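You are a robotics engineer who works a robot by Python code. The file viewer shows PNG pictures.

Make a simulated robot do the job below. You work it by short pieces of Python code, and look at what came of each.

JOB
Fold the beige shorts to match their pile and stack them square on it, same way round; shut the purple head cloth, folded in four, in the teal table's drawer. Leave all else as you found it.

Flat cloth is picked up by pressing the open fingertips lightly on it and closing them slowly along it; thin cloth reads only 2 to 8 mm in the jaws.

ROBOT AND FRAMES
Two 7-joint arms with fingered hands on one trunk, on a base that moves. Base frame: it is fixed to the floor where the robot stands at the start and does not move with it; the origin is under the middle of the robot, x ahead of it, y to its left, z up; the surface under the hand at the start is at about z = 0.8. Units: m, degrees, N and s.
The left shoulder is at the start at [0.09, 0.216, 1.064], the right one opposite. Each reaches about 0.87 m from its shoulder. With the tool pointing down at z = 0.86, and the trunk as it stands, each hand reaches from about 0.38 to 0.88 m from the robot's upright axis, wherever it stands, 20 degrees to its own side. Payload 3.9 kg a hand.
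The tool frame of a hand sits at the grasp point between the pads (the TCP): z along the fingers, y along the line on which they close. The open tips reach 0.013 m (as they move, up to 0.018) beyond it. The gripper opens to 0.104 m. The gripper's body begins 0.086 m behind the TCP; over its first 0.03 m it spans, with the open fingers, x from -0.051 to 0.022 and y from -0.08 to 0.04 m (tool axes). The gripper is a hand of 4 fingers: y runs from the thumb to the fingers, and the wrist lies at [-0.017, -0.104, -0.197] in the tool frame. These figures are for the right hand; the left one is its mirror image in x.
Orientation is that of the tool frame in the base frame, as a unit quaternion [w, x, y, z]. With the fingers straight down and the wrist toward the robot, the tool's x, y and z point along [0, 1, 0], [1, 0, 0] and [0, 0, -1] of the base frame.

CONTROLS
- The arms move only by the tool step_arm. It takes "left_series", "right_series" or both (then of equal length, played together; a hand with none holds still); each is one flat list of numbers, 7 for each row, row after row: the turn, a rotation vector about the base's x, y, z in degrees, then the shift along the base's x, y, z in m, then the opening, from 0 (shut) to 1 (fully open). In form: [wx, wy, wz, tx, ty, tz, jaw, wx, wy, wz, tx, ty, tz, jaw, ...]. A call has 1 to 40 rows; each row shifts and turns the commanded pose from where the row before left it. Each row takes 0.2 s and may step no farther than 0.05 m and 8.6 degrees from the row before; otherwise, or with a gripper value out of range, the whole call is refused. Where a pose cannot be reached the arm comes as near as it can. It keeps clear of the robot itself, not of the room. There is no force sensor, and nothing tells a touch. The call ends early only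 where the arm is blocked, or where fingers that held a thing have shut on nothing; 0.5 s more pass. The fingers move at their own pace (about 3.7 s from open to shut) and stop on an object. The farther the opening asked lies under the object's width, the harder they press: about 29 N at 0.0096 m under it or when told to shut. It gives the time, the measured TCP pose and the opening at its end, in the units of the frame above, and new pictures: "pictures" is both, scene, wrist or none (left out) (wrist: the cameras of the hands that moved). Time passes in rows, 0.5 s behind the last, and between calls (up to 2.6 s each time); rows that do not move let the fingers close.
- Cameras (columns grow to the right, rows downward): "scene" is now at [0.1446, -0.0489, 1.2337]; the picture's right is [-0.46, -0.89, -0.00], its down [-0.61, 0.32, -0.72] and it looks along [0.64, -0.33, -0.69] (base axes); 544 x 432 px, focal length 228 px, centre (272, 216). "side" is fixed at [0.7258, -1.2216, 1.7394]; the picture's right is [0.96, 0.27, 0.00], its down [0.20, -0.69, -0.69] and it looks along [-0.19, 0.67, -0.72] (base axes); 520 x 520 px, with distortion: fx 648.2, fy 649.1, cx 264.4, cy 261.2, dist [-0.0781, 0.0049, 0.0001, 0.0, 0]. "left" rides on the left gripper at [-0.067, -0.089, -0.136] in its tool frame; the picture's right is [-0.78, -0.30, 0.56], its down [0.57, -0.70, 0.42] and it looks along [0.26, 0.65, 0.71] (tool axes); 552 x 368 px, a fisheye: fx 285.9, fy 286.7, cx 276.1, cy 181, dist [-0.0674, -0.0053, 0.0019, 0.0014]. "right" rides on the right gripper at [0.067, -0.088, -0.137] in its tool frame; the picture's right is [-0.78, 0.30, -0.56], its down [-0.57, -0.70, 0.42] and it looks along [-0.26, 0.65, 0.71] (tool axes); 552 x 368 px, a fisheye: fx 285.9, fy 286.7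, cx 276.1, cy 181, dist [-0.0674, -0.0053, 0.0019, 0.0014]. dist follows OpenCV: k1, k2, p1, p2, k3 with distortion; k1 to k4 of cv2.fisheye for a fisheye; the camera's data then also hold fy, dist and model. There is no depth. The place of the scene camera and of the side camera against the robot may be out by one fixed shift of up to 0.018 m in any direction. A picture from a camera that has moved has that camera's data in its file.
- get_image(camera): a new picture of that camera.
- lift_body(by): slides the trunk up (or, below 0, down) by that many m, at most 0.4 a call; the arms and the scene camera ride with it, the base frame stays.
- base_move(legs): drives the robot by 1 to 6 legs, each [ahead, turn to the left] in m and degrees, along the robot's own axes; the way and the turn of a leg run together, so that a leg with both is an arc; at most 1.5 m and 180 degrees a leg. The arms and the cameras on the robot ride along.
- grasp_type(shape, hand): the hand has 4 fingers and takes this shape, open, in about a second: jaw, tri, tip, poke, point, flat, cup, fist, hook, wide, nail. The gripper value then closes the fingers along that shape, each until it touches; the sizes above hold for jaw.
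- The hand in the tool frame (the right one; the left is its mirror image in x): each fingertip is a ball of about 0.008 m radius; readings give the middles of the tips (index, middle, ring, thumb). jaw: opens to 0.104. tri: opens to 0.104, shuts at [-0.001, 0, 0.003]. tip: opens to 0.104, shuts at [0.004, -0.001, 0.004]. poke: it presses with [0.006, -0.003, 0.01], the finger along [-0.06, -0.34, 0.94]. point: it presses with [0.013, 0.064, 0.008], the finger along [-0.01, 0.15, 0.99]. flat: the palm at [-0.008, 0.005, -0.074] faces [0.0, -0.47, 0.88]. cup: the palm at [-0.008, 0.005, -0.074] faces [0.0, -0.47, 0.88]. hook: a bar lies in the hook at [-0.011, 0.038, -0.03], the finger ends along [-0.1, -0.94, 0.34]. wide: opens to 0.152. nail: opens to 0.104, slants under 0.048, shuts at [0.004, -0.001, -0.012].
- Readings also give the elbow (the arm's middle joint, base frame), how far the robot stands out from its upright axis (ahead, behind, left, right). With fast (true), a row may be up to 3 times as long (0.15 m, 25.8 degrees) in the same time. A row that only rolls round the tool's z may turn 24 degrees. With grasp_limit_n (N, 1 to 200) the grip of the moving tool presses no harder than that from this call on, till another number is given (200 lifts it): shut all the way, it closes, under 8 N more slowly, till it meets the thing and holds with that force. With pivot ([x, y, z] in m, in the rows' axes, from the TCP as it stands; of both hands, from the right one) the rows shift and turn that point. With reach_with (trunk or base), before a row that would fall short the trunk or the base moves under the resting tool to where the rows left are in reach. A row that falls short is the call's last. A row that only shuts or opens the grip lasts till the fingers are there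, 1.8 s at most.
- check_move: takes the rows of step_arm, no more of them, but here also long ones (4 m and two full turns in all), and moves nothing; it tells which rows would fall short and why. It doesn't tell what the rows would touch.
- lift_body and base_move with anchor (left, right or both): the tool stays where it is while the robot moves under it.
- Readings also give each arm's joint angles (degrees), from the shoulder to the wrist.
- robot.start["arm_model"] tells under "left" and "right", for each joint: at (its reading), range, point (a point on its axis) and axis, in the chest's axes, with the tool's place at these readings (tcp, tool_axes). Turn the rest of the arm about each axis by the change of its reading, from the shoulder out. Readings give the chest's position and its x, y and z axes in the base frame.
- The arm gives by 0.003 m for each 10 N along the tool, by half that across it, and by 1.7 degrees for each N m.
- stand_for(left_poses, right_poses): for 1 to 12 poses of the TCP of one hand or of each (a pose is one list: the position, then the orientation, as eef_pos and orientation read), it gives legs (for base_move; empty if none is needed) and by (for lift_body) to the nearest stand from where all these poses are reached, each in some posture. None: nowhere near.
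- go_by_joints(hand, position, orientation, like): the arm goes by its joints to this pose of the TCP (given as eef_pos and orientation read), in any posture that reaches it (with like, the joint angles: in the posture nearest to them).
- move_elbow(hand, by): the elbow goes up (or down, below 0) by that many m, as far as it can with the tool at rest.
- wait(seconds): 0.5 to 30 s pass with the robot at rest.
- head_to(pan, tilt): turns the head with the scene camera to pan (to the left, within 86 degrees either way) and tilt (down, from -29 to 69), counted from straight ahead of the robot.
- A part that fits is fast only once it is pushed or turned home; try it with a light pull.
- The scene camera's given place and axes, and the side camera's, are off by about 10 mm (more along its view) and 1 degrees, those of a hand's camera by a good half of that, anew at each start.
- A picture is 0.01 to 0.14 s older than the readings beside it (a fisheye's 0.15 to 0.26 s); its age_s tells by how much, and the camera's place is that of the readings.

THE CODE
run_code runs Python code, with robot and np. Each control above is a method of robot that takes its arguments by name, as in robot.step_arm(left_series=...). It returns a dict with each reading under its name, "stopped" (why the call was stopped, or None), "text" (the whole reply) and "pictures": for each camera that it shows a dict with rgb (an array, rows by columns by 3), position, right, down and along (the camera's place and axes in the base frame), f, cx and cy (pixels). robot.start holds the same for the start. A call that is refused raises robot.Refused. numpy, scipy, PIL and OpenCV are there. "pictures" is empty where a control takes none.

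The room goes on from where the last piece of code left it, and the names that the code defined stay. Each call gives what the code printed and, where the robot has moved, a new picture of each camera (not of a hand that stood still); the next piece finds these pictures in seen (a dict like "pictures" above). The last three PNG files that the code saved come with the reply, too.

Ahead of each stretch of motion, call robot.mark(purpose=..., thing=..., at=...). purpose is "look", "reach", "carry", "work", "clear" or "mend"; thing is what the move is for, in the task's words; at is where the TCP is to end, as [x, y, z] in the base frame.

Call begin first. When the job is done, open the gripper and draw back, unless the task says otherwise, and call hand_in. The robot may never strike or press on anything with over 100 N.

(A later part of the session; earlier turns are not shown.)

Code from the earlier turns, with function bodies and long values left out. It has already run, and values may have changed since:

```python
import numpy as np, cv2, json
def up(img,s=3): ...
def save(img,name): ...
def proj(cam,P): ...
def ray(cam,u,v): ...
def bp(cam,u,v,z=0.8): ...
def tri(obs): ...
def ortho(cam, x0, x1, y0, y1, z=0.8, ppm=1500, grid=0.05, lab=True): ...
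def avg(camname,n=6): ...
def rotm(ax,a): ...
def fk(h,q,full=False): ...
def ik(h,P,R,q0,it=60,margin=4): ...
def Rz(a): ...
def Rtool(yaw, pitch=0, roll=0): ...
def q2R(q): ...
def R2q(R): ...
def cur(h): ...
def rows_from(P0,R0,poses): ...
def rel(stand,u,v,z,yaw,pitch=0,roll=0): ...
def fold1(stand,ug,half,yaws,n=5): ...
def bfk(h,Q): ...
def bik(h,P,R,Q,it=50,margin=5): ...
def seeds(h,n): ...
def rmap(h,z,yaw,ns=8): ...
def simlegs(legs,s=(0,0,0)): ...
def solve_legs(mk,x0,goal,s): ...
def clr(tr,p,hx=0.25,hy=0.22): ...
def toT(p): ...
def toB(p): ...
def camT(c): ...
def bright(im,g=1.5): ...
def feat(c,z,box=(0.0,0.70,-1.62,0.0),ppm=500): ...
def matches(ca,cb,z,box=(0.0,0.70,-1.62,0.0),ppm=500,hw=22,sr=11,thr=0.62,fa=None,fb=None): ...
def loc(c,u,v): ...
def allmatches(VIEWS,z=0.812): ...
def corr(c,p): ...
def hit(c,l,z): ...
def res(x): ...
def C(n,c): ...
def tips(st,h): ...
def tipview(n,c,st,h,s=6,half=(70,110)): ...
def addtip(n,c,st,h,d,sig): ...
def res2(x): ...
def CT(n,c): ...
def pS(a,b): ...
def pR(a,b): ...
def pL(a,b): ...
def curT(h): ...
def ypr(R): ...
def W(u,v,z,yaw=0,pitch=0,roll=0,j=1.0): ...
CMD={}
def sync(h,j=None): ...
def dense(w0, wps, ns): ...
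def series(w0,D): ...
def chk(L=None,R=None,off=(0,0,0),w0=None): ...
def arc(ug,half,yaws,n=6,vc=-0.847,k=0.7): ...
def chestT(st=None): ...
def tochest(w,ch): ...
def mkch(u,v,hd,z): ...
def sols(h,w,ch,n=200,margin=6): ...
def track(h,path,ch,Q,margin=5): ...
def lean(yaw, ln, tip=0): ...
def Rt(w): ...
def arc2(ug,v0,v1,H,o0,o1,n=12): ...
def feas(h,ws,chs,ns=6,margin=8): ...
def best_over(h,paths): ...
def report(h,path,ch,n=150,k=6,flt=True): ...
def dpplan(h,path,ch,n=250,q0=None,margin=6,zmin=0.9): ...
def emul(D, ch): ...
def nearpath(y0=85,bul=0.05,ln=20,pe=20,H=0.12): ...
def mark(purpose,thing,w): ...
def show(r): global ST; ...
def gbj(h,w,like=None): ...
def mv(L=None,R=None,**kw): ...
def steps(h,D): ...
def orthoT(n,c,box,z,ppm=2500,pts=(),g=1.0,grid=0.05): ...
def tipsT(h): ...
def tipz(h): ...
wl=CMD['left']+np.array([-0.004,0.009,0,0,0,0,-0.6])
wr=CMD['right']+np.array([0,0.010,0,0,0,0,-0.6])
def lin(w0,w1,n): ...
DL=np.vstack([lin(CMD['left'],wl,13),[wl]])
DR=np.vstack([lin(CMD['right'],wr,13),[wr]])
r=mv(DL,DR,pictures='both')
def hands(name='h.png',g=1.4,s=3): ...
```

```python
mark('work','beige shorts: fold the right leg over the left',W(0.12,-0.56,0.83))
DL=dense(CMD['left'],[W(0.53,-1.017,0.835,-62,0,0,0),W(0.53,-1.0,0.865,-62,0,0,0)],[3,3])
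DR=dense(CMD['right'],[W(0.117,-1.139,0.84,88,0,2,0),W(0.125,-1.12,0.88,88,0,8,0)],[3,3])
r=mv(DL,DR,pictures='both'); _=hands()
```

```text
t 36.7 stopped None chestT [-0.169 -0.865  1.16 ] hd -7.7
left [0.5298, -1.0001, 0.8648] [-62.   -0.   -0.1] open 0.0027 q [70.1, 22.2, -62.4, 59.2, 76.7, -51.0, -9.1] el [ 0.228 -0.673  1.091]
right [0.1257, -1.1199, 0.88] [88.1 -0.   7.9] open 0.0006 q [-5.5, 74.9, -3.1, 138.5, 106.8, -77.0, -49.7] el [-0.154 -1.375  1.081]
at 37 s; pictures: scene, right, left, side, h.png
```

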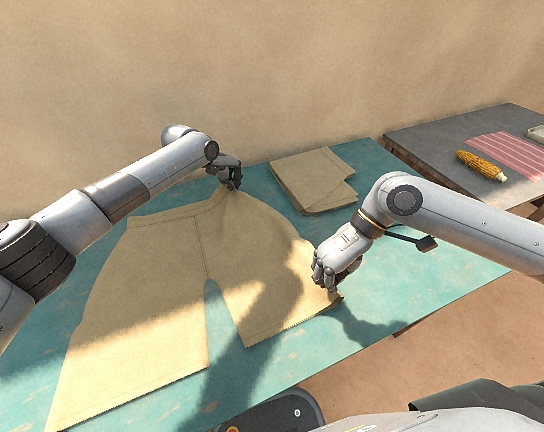

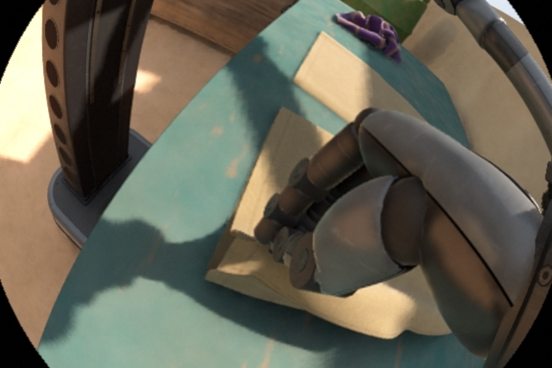

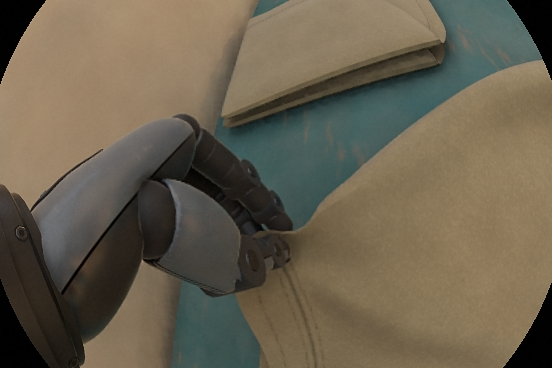

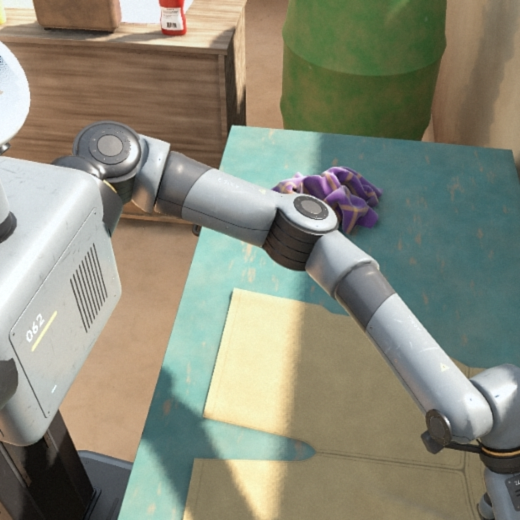

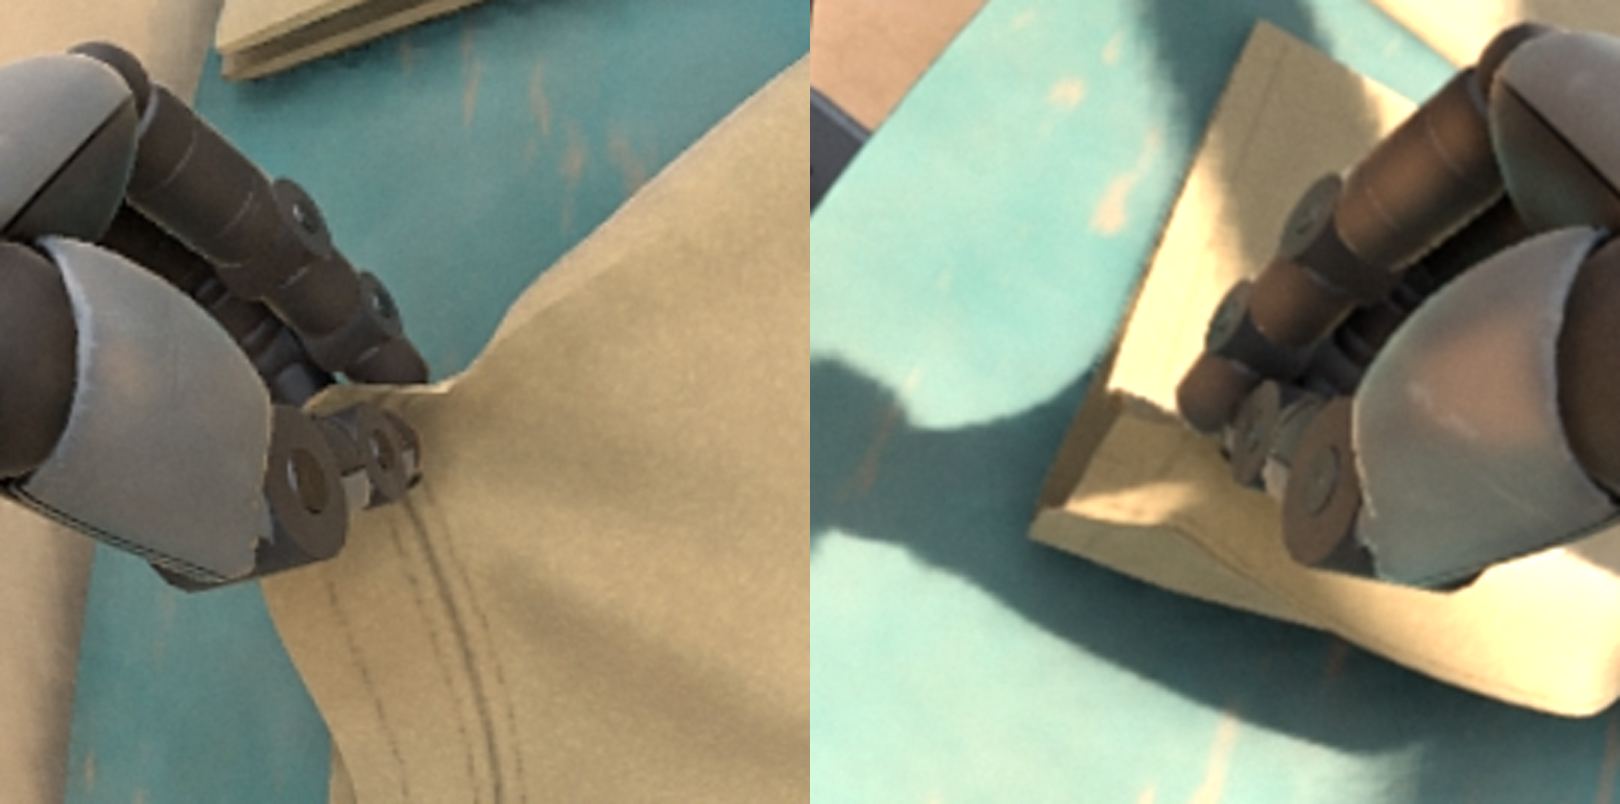

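```python
Sx=avg('scene',4); Dx=avg('side',3); Rx=avg('right',3); Lx=avg('left',3)
save(np.hstack([orthoT('scene',Sx,(0.0,0.65,-1.22,-0.48),0.803,ppm=1100),orthoT('side',Dx,(0.0,0.65,-1.22,-0.48),0.803,ppm=1100)]),'a.png')
save(up(bright(Sx['rgb'][230:330,280:390],1.1),9),'b.png')
```

```text
at 37 s; pictures: a.png, b.png
```

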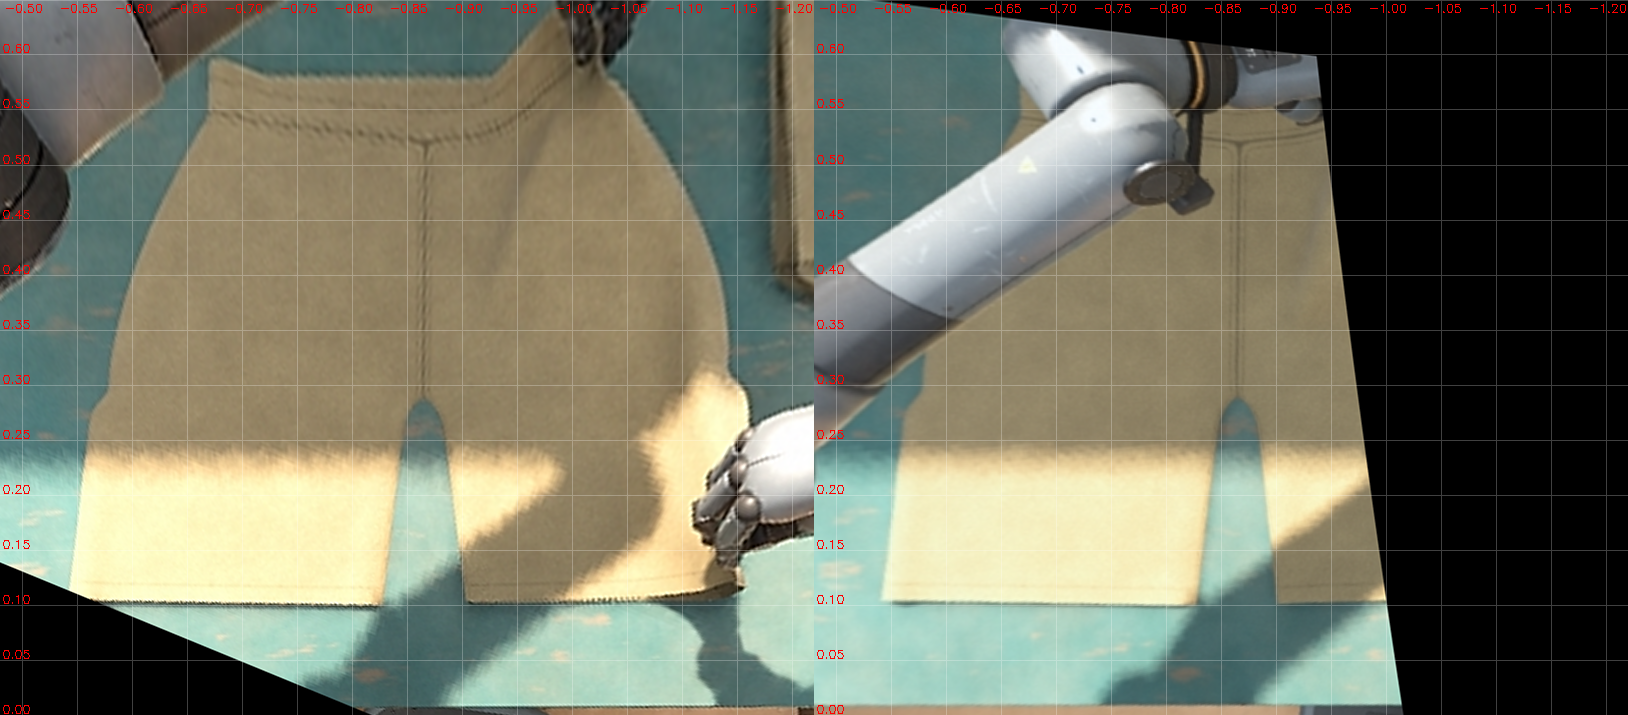

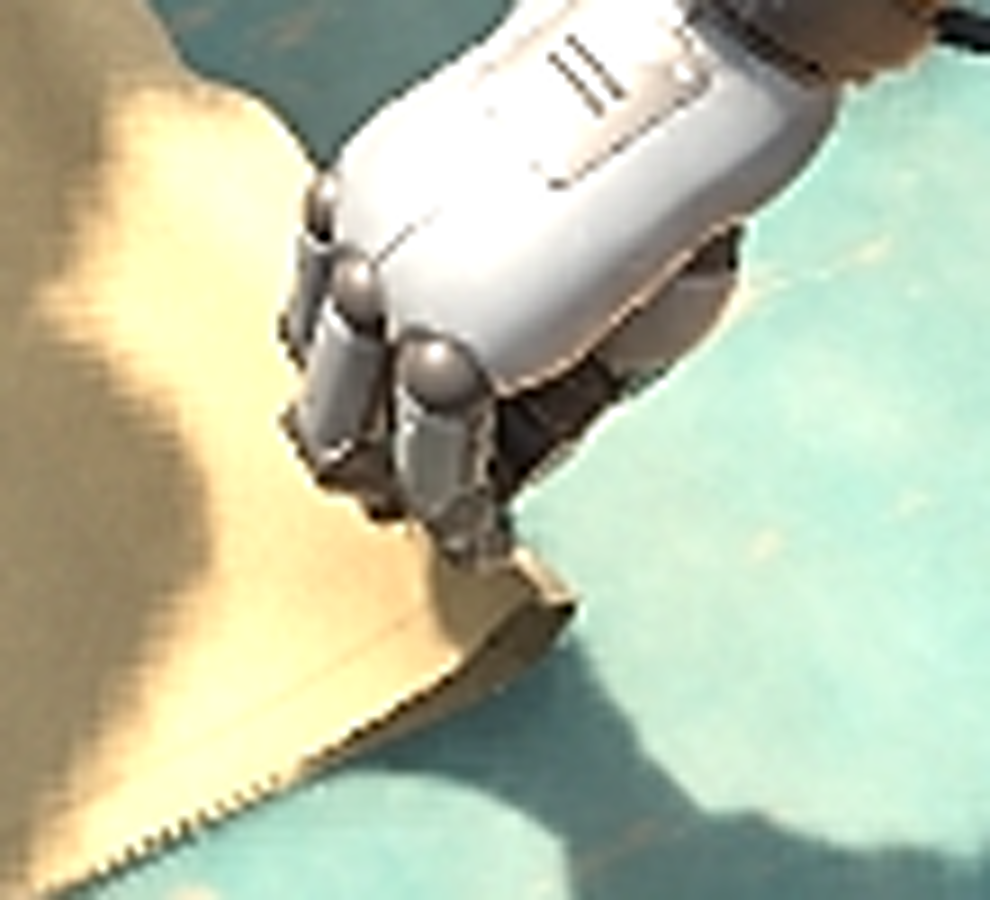

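```python
for pe in (0,-10,-20):
    Rw=[W(0.15,-1.03,0.96,88,0,18,0),W(0.165,-0.87,1.005,88,0,20,0),W(0.155,-0.72,0.96,90,pe*0.5,18,0),W(0.14,-0.64,0.90,90,pe,12,0),W(0.135,-0.612,0.855,90,pe,8,0),W(0.134,-0.598,0.825,90,pe,5,0)]
    Lw=[W(0.535,-0.955,0.905,-64,0,3,0),W(0.54,-0.865,0.94,-70,-5,6,0),W(0.543,-0.77,0.91,-76,-12,8,0),W(0.545,-0.722,0.872,-80,-18,8,0),W(0.545,-0.703,0.845,-80,-22,8,0),W(0.545,-0.692,0.825,-80,-25,8,0)]
    ns=[5,6,6,4,3,2]
    DL=dense(CMD['left'],Lw,ns); DR=dense(CMD['right'],Rw,ns)
    print(pe,chk(L=DL,R=DR)[:400]); print(steps('left',DL),steps('right',DR))
```

```text
0 every row is in reach
(np.float64(1.9), np.float64(0.017)) (np.float64(2.7), np.float64(0.03))
-10 every row is in reach
(np.float64(1.9), np.float64(0.017)) (np.float64(2.7), np.float64(0.03))
-20 every row is in reach
(np.float64(1.9), np.float64(0.017)) (np.float64(3.7), np.float64(0.03))
at 37 s; pictures: scene, side
```

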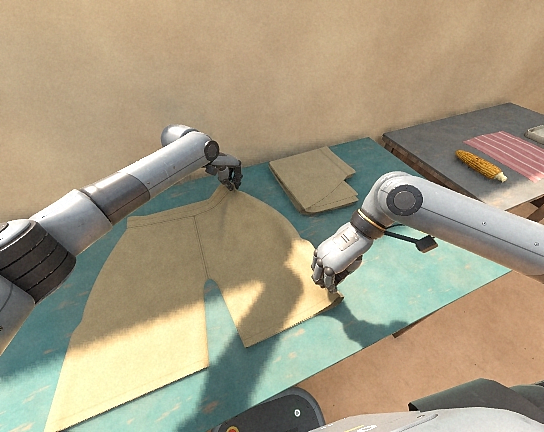

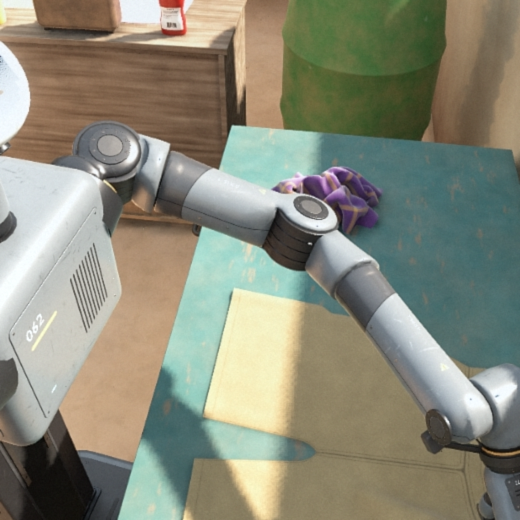

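```python
pe=-15
Rw=[W(0.15,-1.03,0.96,88,0,18,0),W(0.165,-0.87,1.005,88,0,20,0),W(0.155,-0.72,0.96,90,pe*0.5,18,0),W(0.14,-0.64,0.90,90,pe,12,0),W(0.135,-0.618,0.865,90,pe,8,0)]
Lw=Lw[:5]; Lw[4][2]=0.85; ns=[5,6,6,4,3]
r=mv(dense(CMD['left'],Lw,ns),dense(CMD['right'],Rw,ns),pictures='both'); _=hands()
```

```text
t 42.6 stopped None chestT [-0.169 -0.866  1.159] hd -7.7
left [0.5449, -0.7032, 0.85] [-80.2 -22.    8. ] open 0.0027 q [63.8, 48.6, -61.8, 69.2, 83.3, -68.8, -43.2] el [ 0.206 -0.54   1.11 ]
right [0.1358, -0.6175, 0.8652] [ 90.1 -14.8   8.1] open 0.0006 q [80.7, -2.7, -79.5, 91.8, 79.0, -64.2, 12.2] el [ 0.163 -1.019  1.102]
at 43 s; pictures: scene, right, left, side, h.png
```

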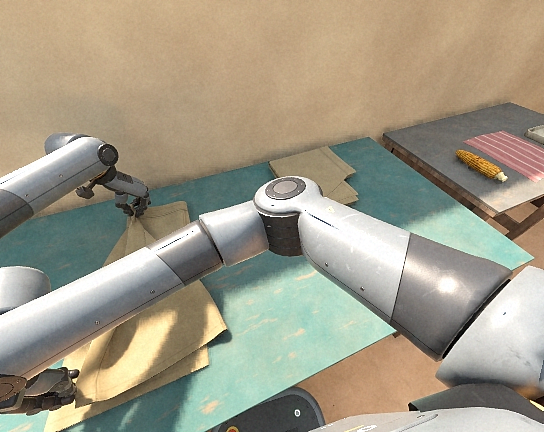

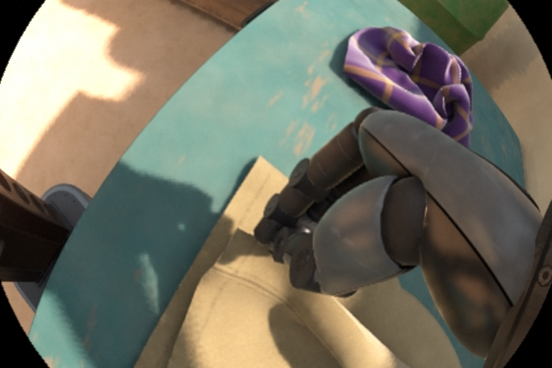

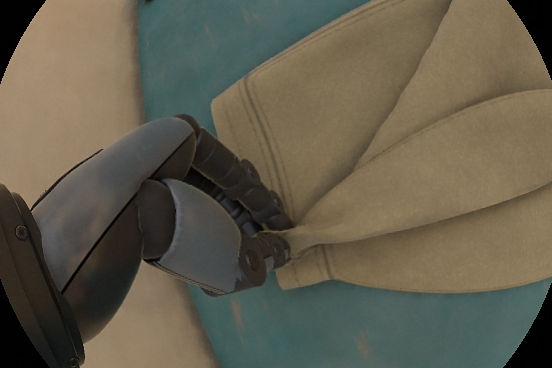

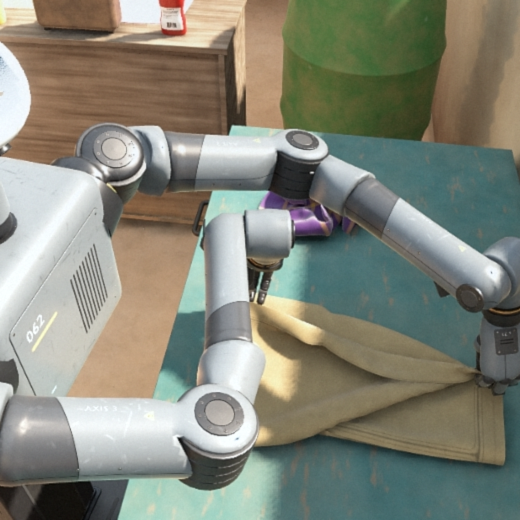

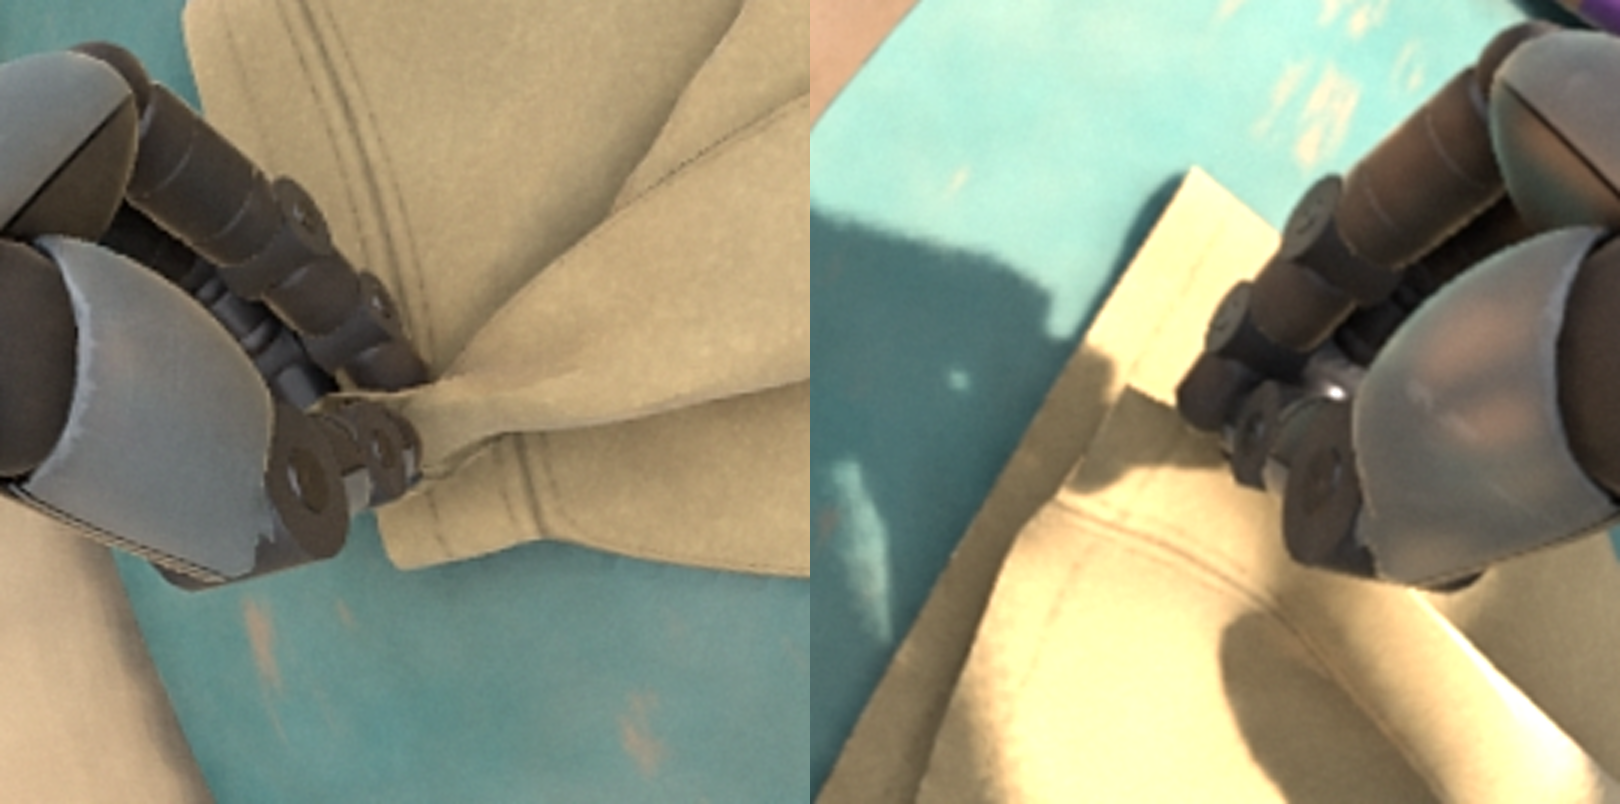

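```python
Sx=avg('scene',3); Dx=avg('side',3); Rx=avg('right',3); Lx=avg('left',3)
save(up(bright(Dx['rgb'][270:490,200:520],1.3),5),'a.png')
save(np.hstack([orthoT('scene',Sx,(0.0,0.65,-1.0,-0.48),0.81,ppm=1050),orthoT('side',Dx,(0.0,0.65,-1.0,-0.48),0.81,ppm=1050),orthoT('left',Lx,(0.0,0.65,-1.0,-0.48),0.81,ppm=1050,g=1.4)]),'b.png')
save(up(bright(Sx['rgb'][180:432,20:250],1.1),5),'c.png')
print(CMD)
```

```text
{'left': array([  0.545,  -0.703,   0.85 , -80.   , -22.   ,   8.   ,   0.   ]), 'right': array([  0.135,  -0.618,   0.865,  90.   , -15.   ,   8.   ,   0.   ])}
at 43 s; pictures: a.png, b.png, c.png
```

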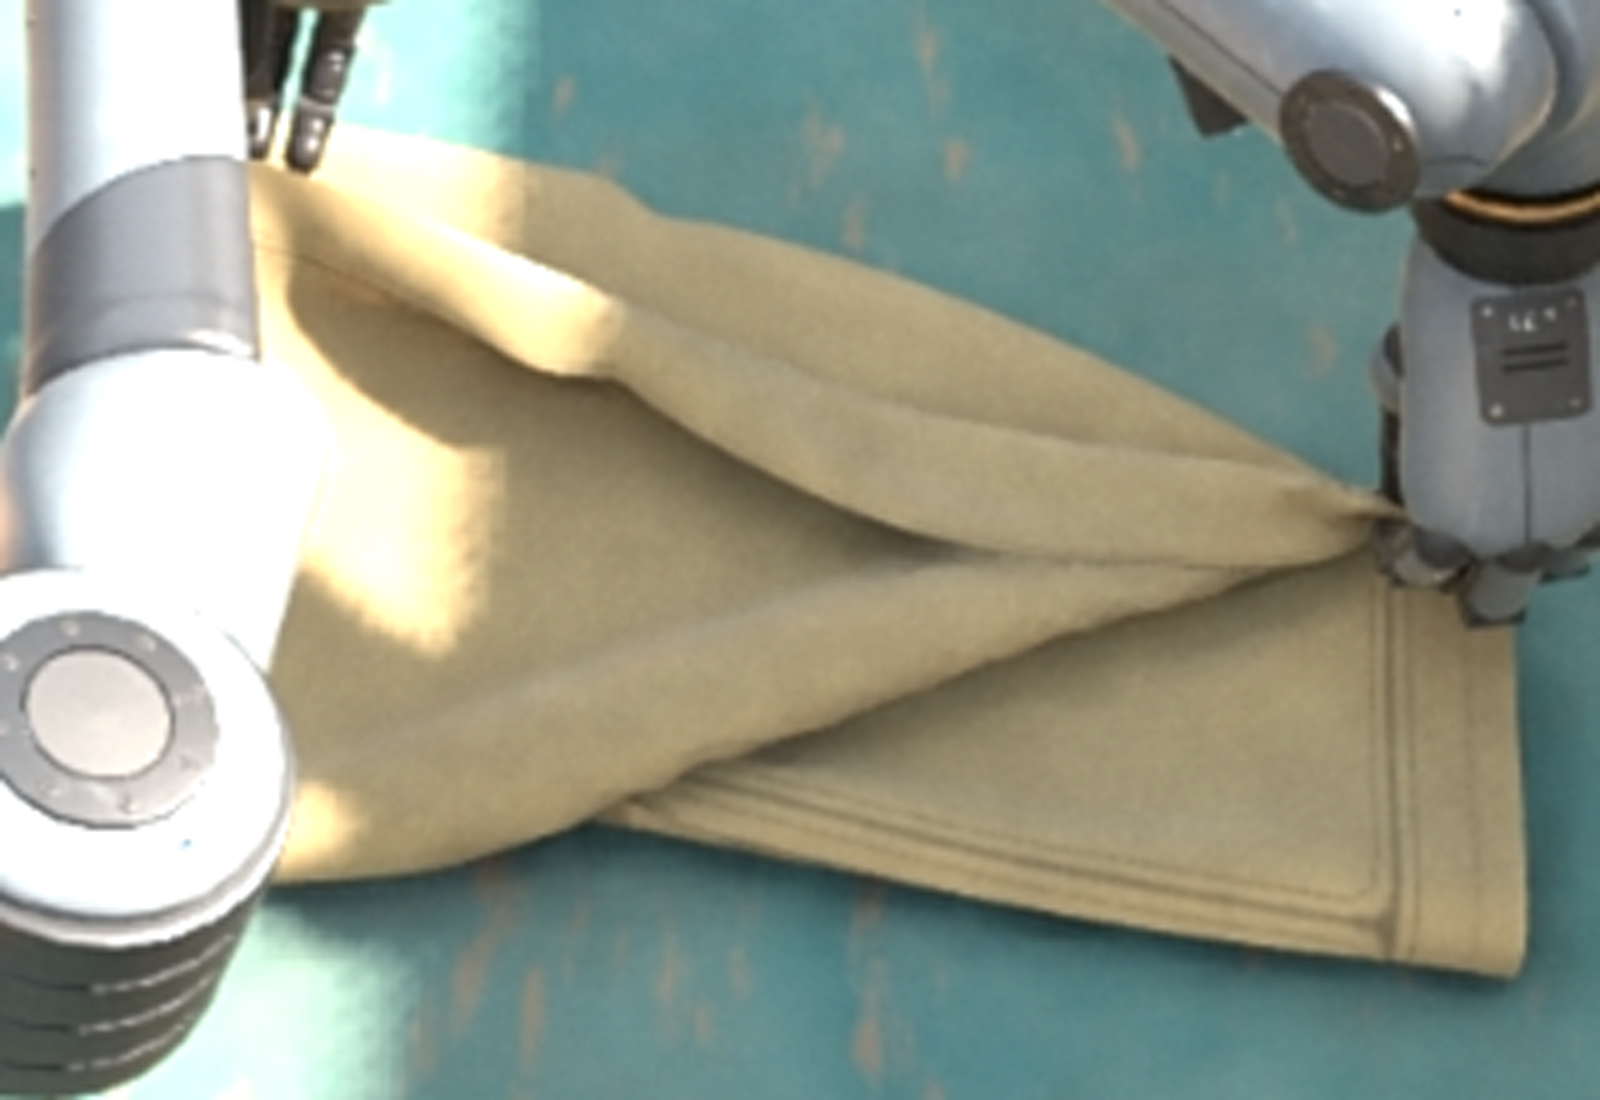

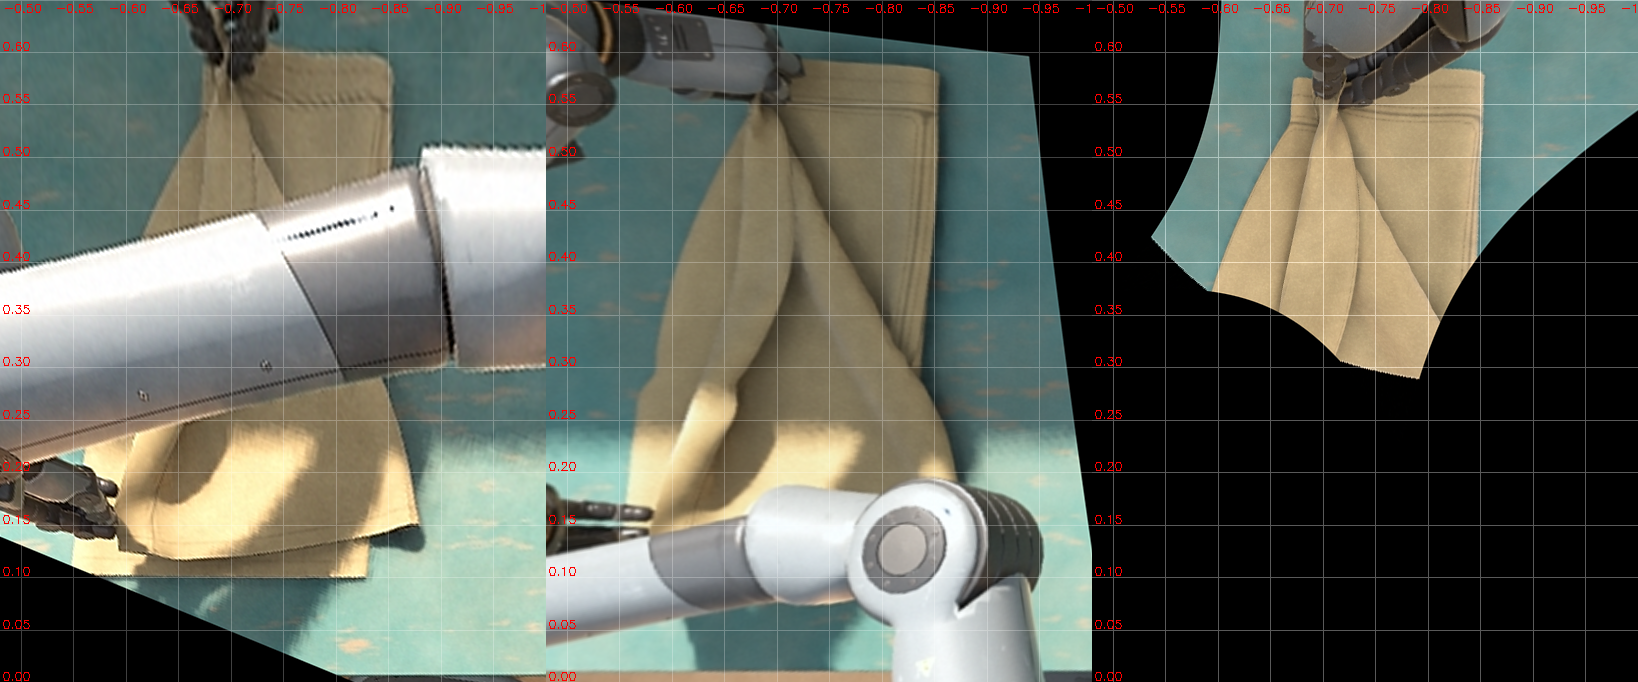

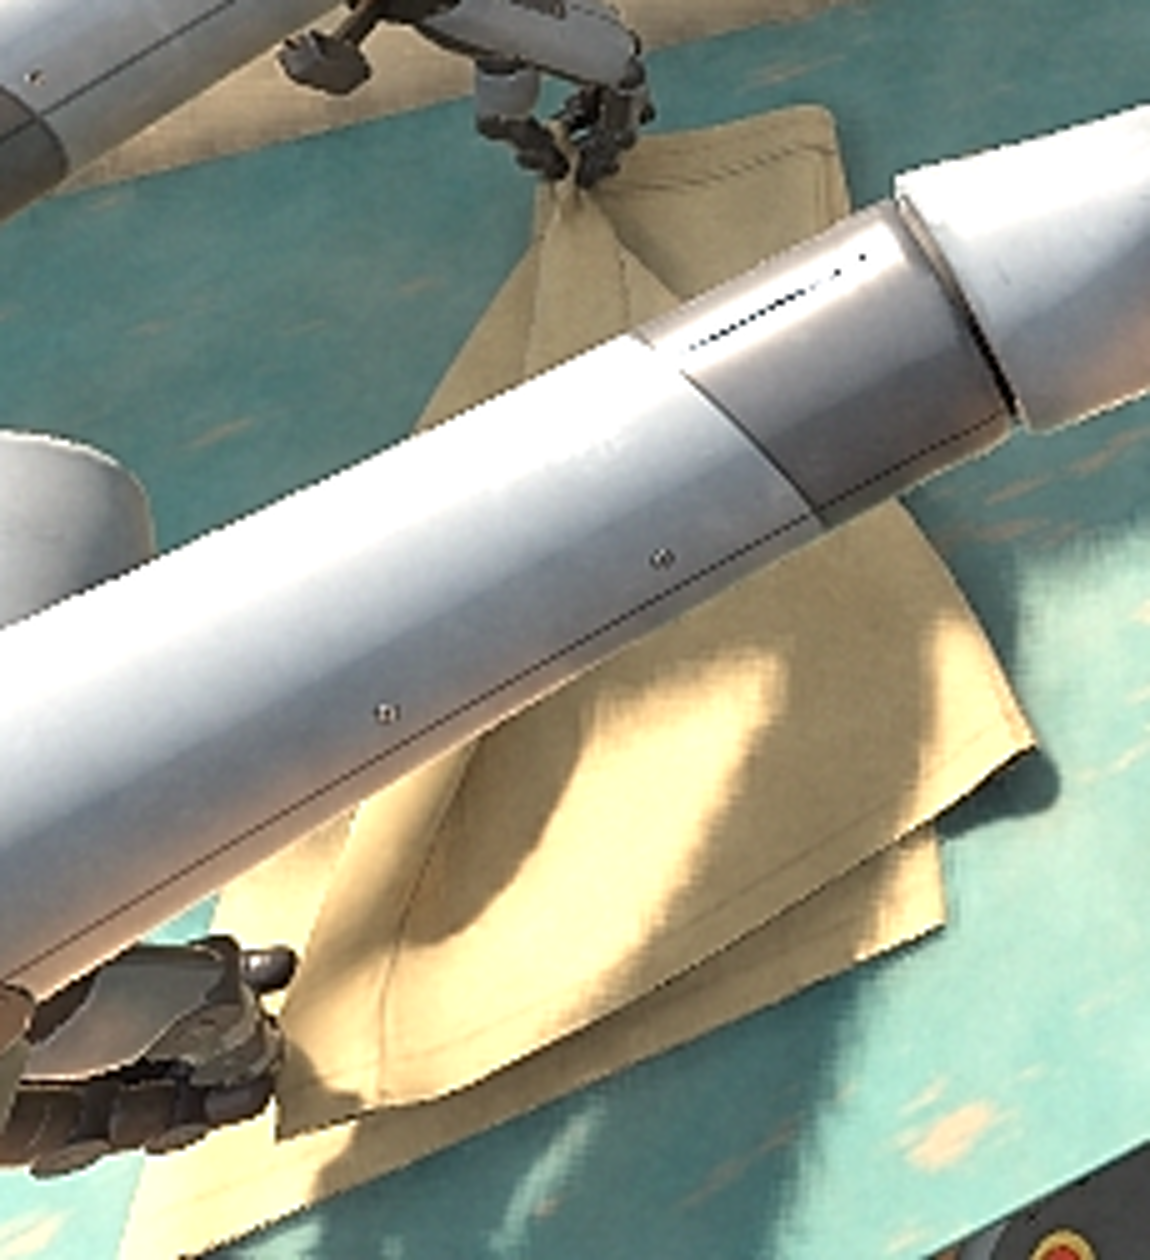

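```python
mark('mend','beige shorts: raise the pleated half so it hangs flat',W(0.134,-0.865,1.085))
Rw=[W(0.134,-0.72,0.965,90,-8,18,0),W(0.134,-0.82,1.06,90,0,25,0),W(0.134,-0.866,1.088,90,0,25,0)]
Lw=[W(0.546,-0.77,0.90,-80,-20,8,0),W(0.546,-0.835,0.948,-80,-18,8,0),W(0.546,-0.866,0.965,-80,-18,8,0)]
ns=[5,5,3]
DL=dense(CMD['left'],Lw,ns); DR=dense(CMD['right'],Rw,ns)
c=chk(L=DL,R=DR); print(c)
if c.startswith('every'):
    r=mv(DL,DR,pictures='both'); _=hands()
```

```text
every row is in reach
t 45.8 stopped None chestT [-0.169 -0.865  1.159] hd -7.7
left [0.5463, -0.8661, 0.9642] [-80.  -17.9   7.8] open 0.0025 q [78.8, 34.4, -60.2, 62.9, 83.9, -76.1, -31.6] el [ 0.238 -0.629  1.154]
right [0.1353, -0.8652, 1.0879] [90.3  0.2 24.8] open 0.0006 q [64.8, 46.1, -36.7, 128.8, 120.1, -80.4, 6.2] el [ 0.115 -1.272  1.121]
at 46 s; pictures: scene, right, left, side, h.png
```

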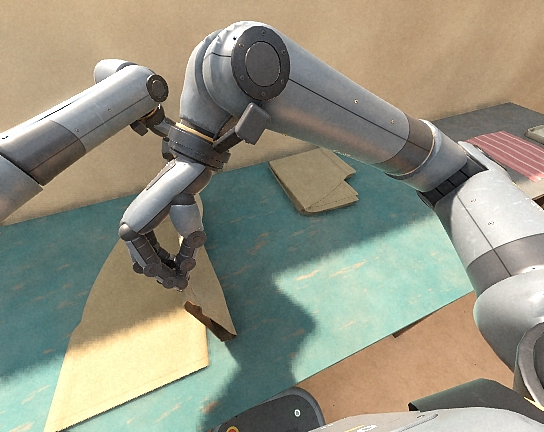

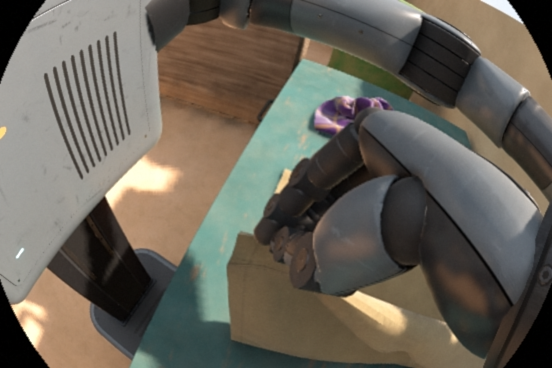

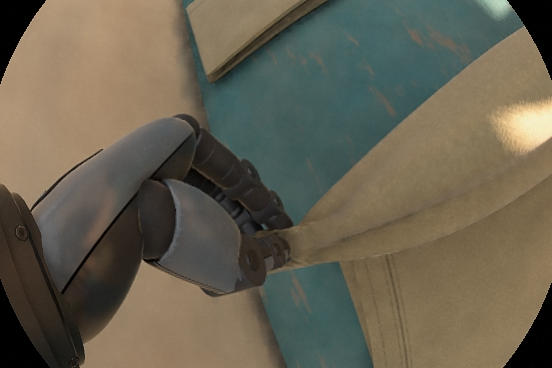

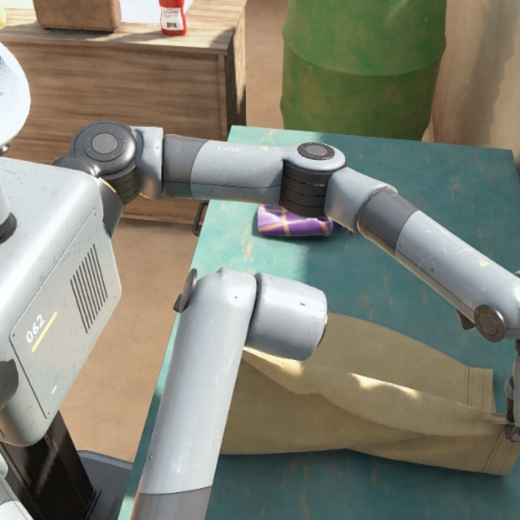

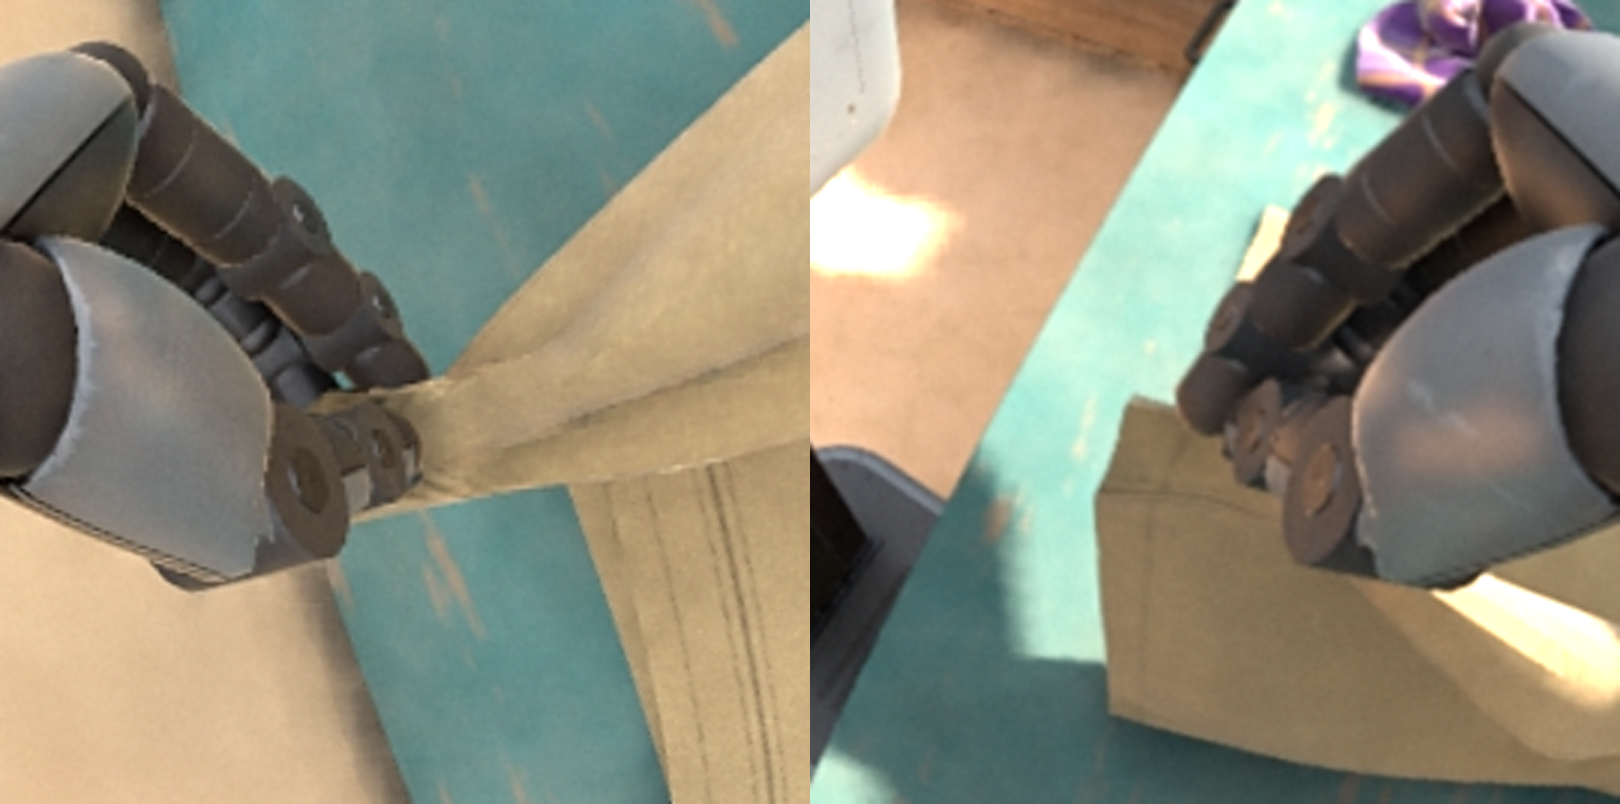

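```python
Sx=avg('scene',3); Dx=avg('side',3); Rx=avg('right',3); Lx=avg('left',3)
save(up(bright(Dx['rgb'][290:500,200:520],1.3),5),'a.png')
save(up(bright(Sx['rgb'][240:390,150:270],1.2),8),'c.png')
print('inner hem',tri([(CT('scene',Sx),233,340),(CT('right',Rx),232,338)]))
print('hem top',tri([(CT('scene',Sx),185,304),(CT('right',Rx),241,233)]))
save(orthoT('side',Dx,(0.0,0.65,-1.0,-0.48),0.803,ppm=1300),'b.png')
```

```text
inner hem (array([ 0.128, -0.887,  0.792]), [0.0021, 0.0021])
hem top (array([ 0.111, -0.858,  1.071]), [0.0012, 0.0012])
at 47 s; pictures: a.png, c.png, b.png
```

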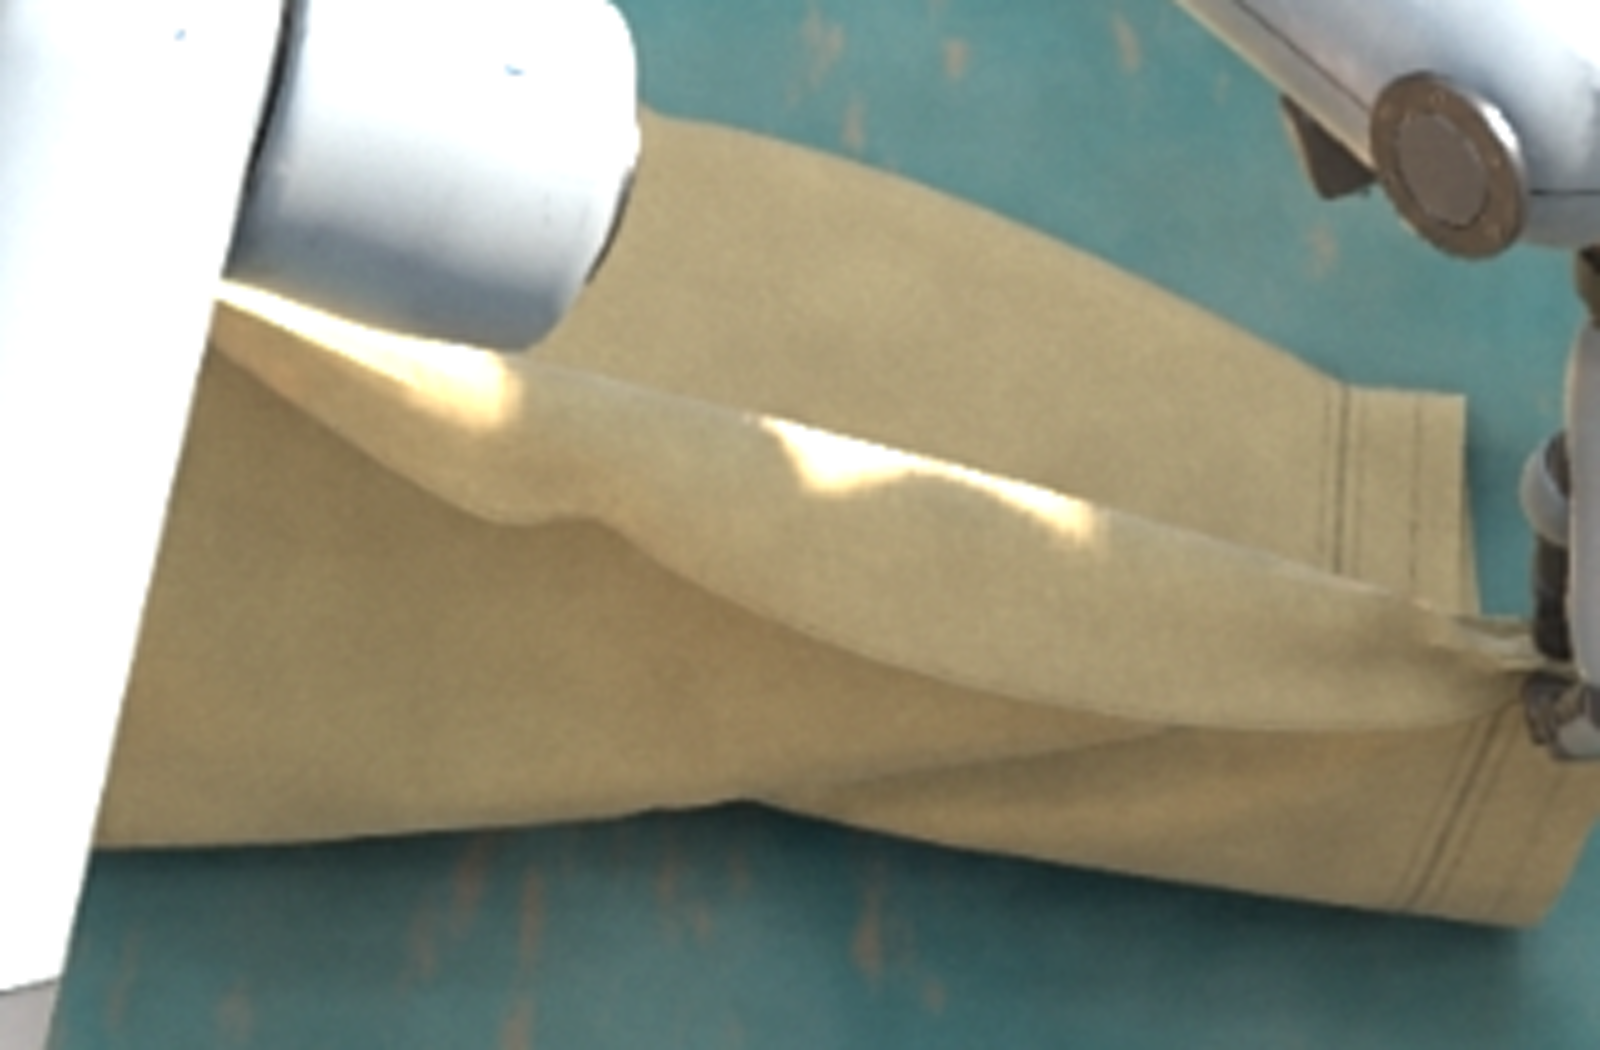

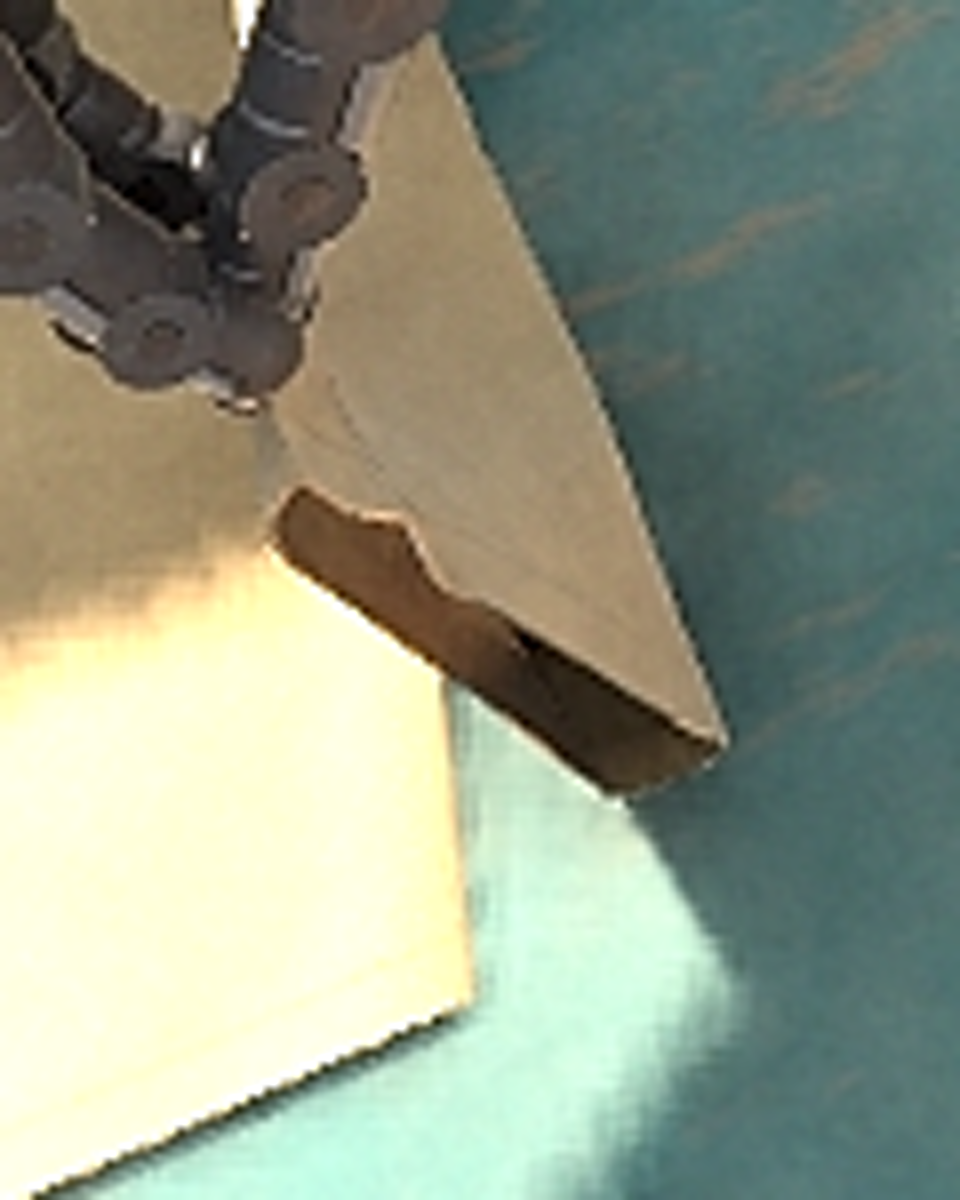

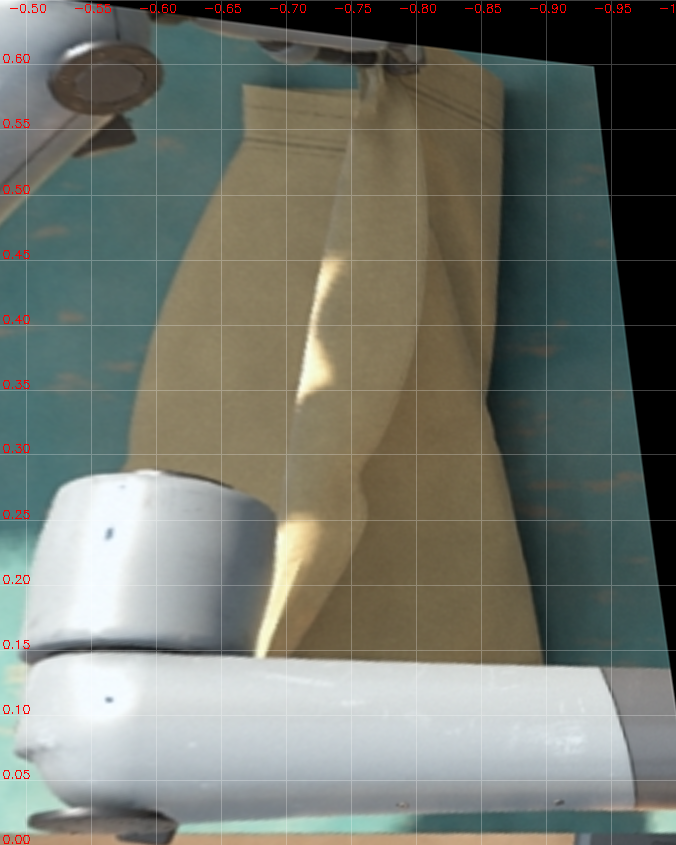

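```python
mark('work','beige shorts: lay the right leg on the left',W(0.128,-0.585,0.828))
Rw=[W(0.128,-0.815,1.088,90,0,25,0),W(0.128,-0.72,0.995,90,-5,20,0),W(0.128,-0.63,0.895,90,-12,12,0),W(0.128,-0.585,0.832,90,-15,6,0)]
Lw=[W(0.544,-0.84,0.958,-80,-20,8,0),W(0.544,-0.785,0.905,-82,-24,8,0),W(0.544,-0.738,0.858,-84,-28,8,0),W(0.544,-0.712,0.83,-85,-30,8,0)]
ns=[4,6,6,5]
DL=dense(CMD['left'],Lw,ns); DR=dense(CMD['right'],Rw,ns)
c=chk(L=DL,R=DR); print(c)
def look(box=(0.0,0.65,-1.0,-0.48),z=0.81,ppm=1050,names=('scene','side','left'),fn='b.png',n=3):
    global V
    V={k:avg(k,n) for k in ('scene','side','left','right')}
    save(np.hstack([orthoT(k,V[k],box,z,ppm=ppm,g=1.3 if k in('left','right') else 1.0) for k in names]),fn)
if c.startswith('every'):
    r=mv(DL,DR,pictures='both'); look(); save(up(bright(V['side']['rgb'][270:490,200:520],1.3),5),'a.png')
```

```text
every row is in reach
t 53.1 stopped None chestT [-0.169 -0.866  1.157] hd -7.7
left [0.5436, -0.7119, 0.8301] [-85.1 -29.9   8. ] open 0.0002 q [70.1, 44.8, -74.2, 65.4, 84.8, -67.7, -43.7] el [ 0.219 -0.567  1.123]
right [0.1291, -0.5847, 0.8323] [ 90.1 -14.9   5.9] open 0.0006 q [92.3, -9.4, -88.9, 83.5, 86.6, -51.3, 14.0] el [ 0.155 -0.974  1.142]
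at 53 s; pictures: scene, right, left, side, b.png, a.png
```

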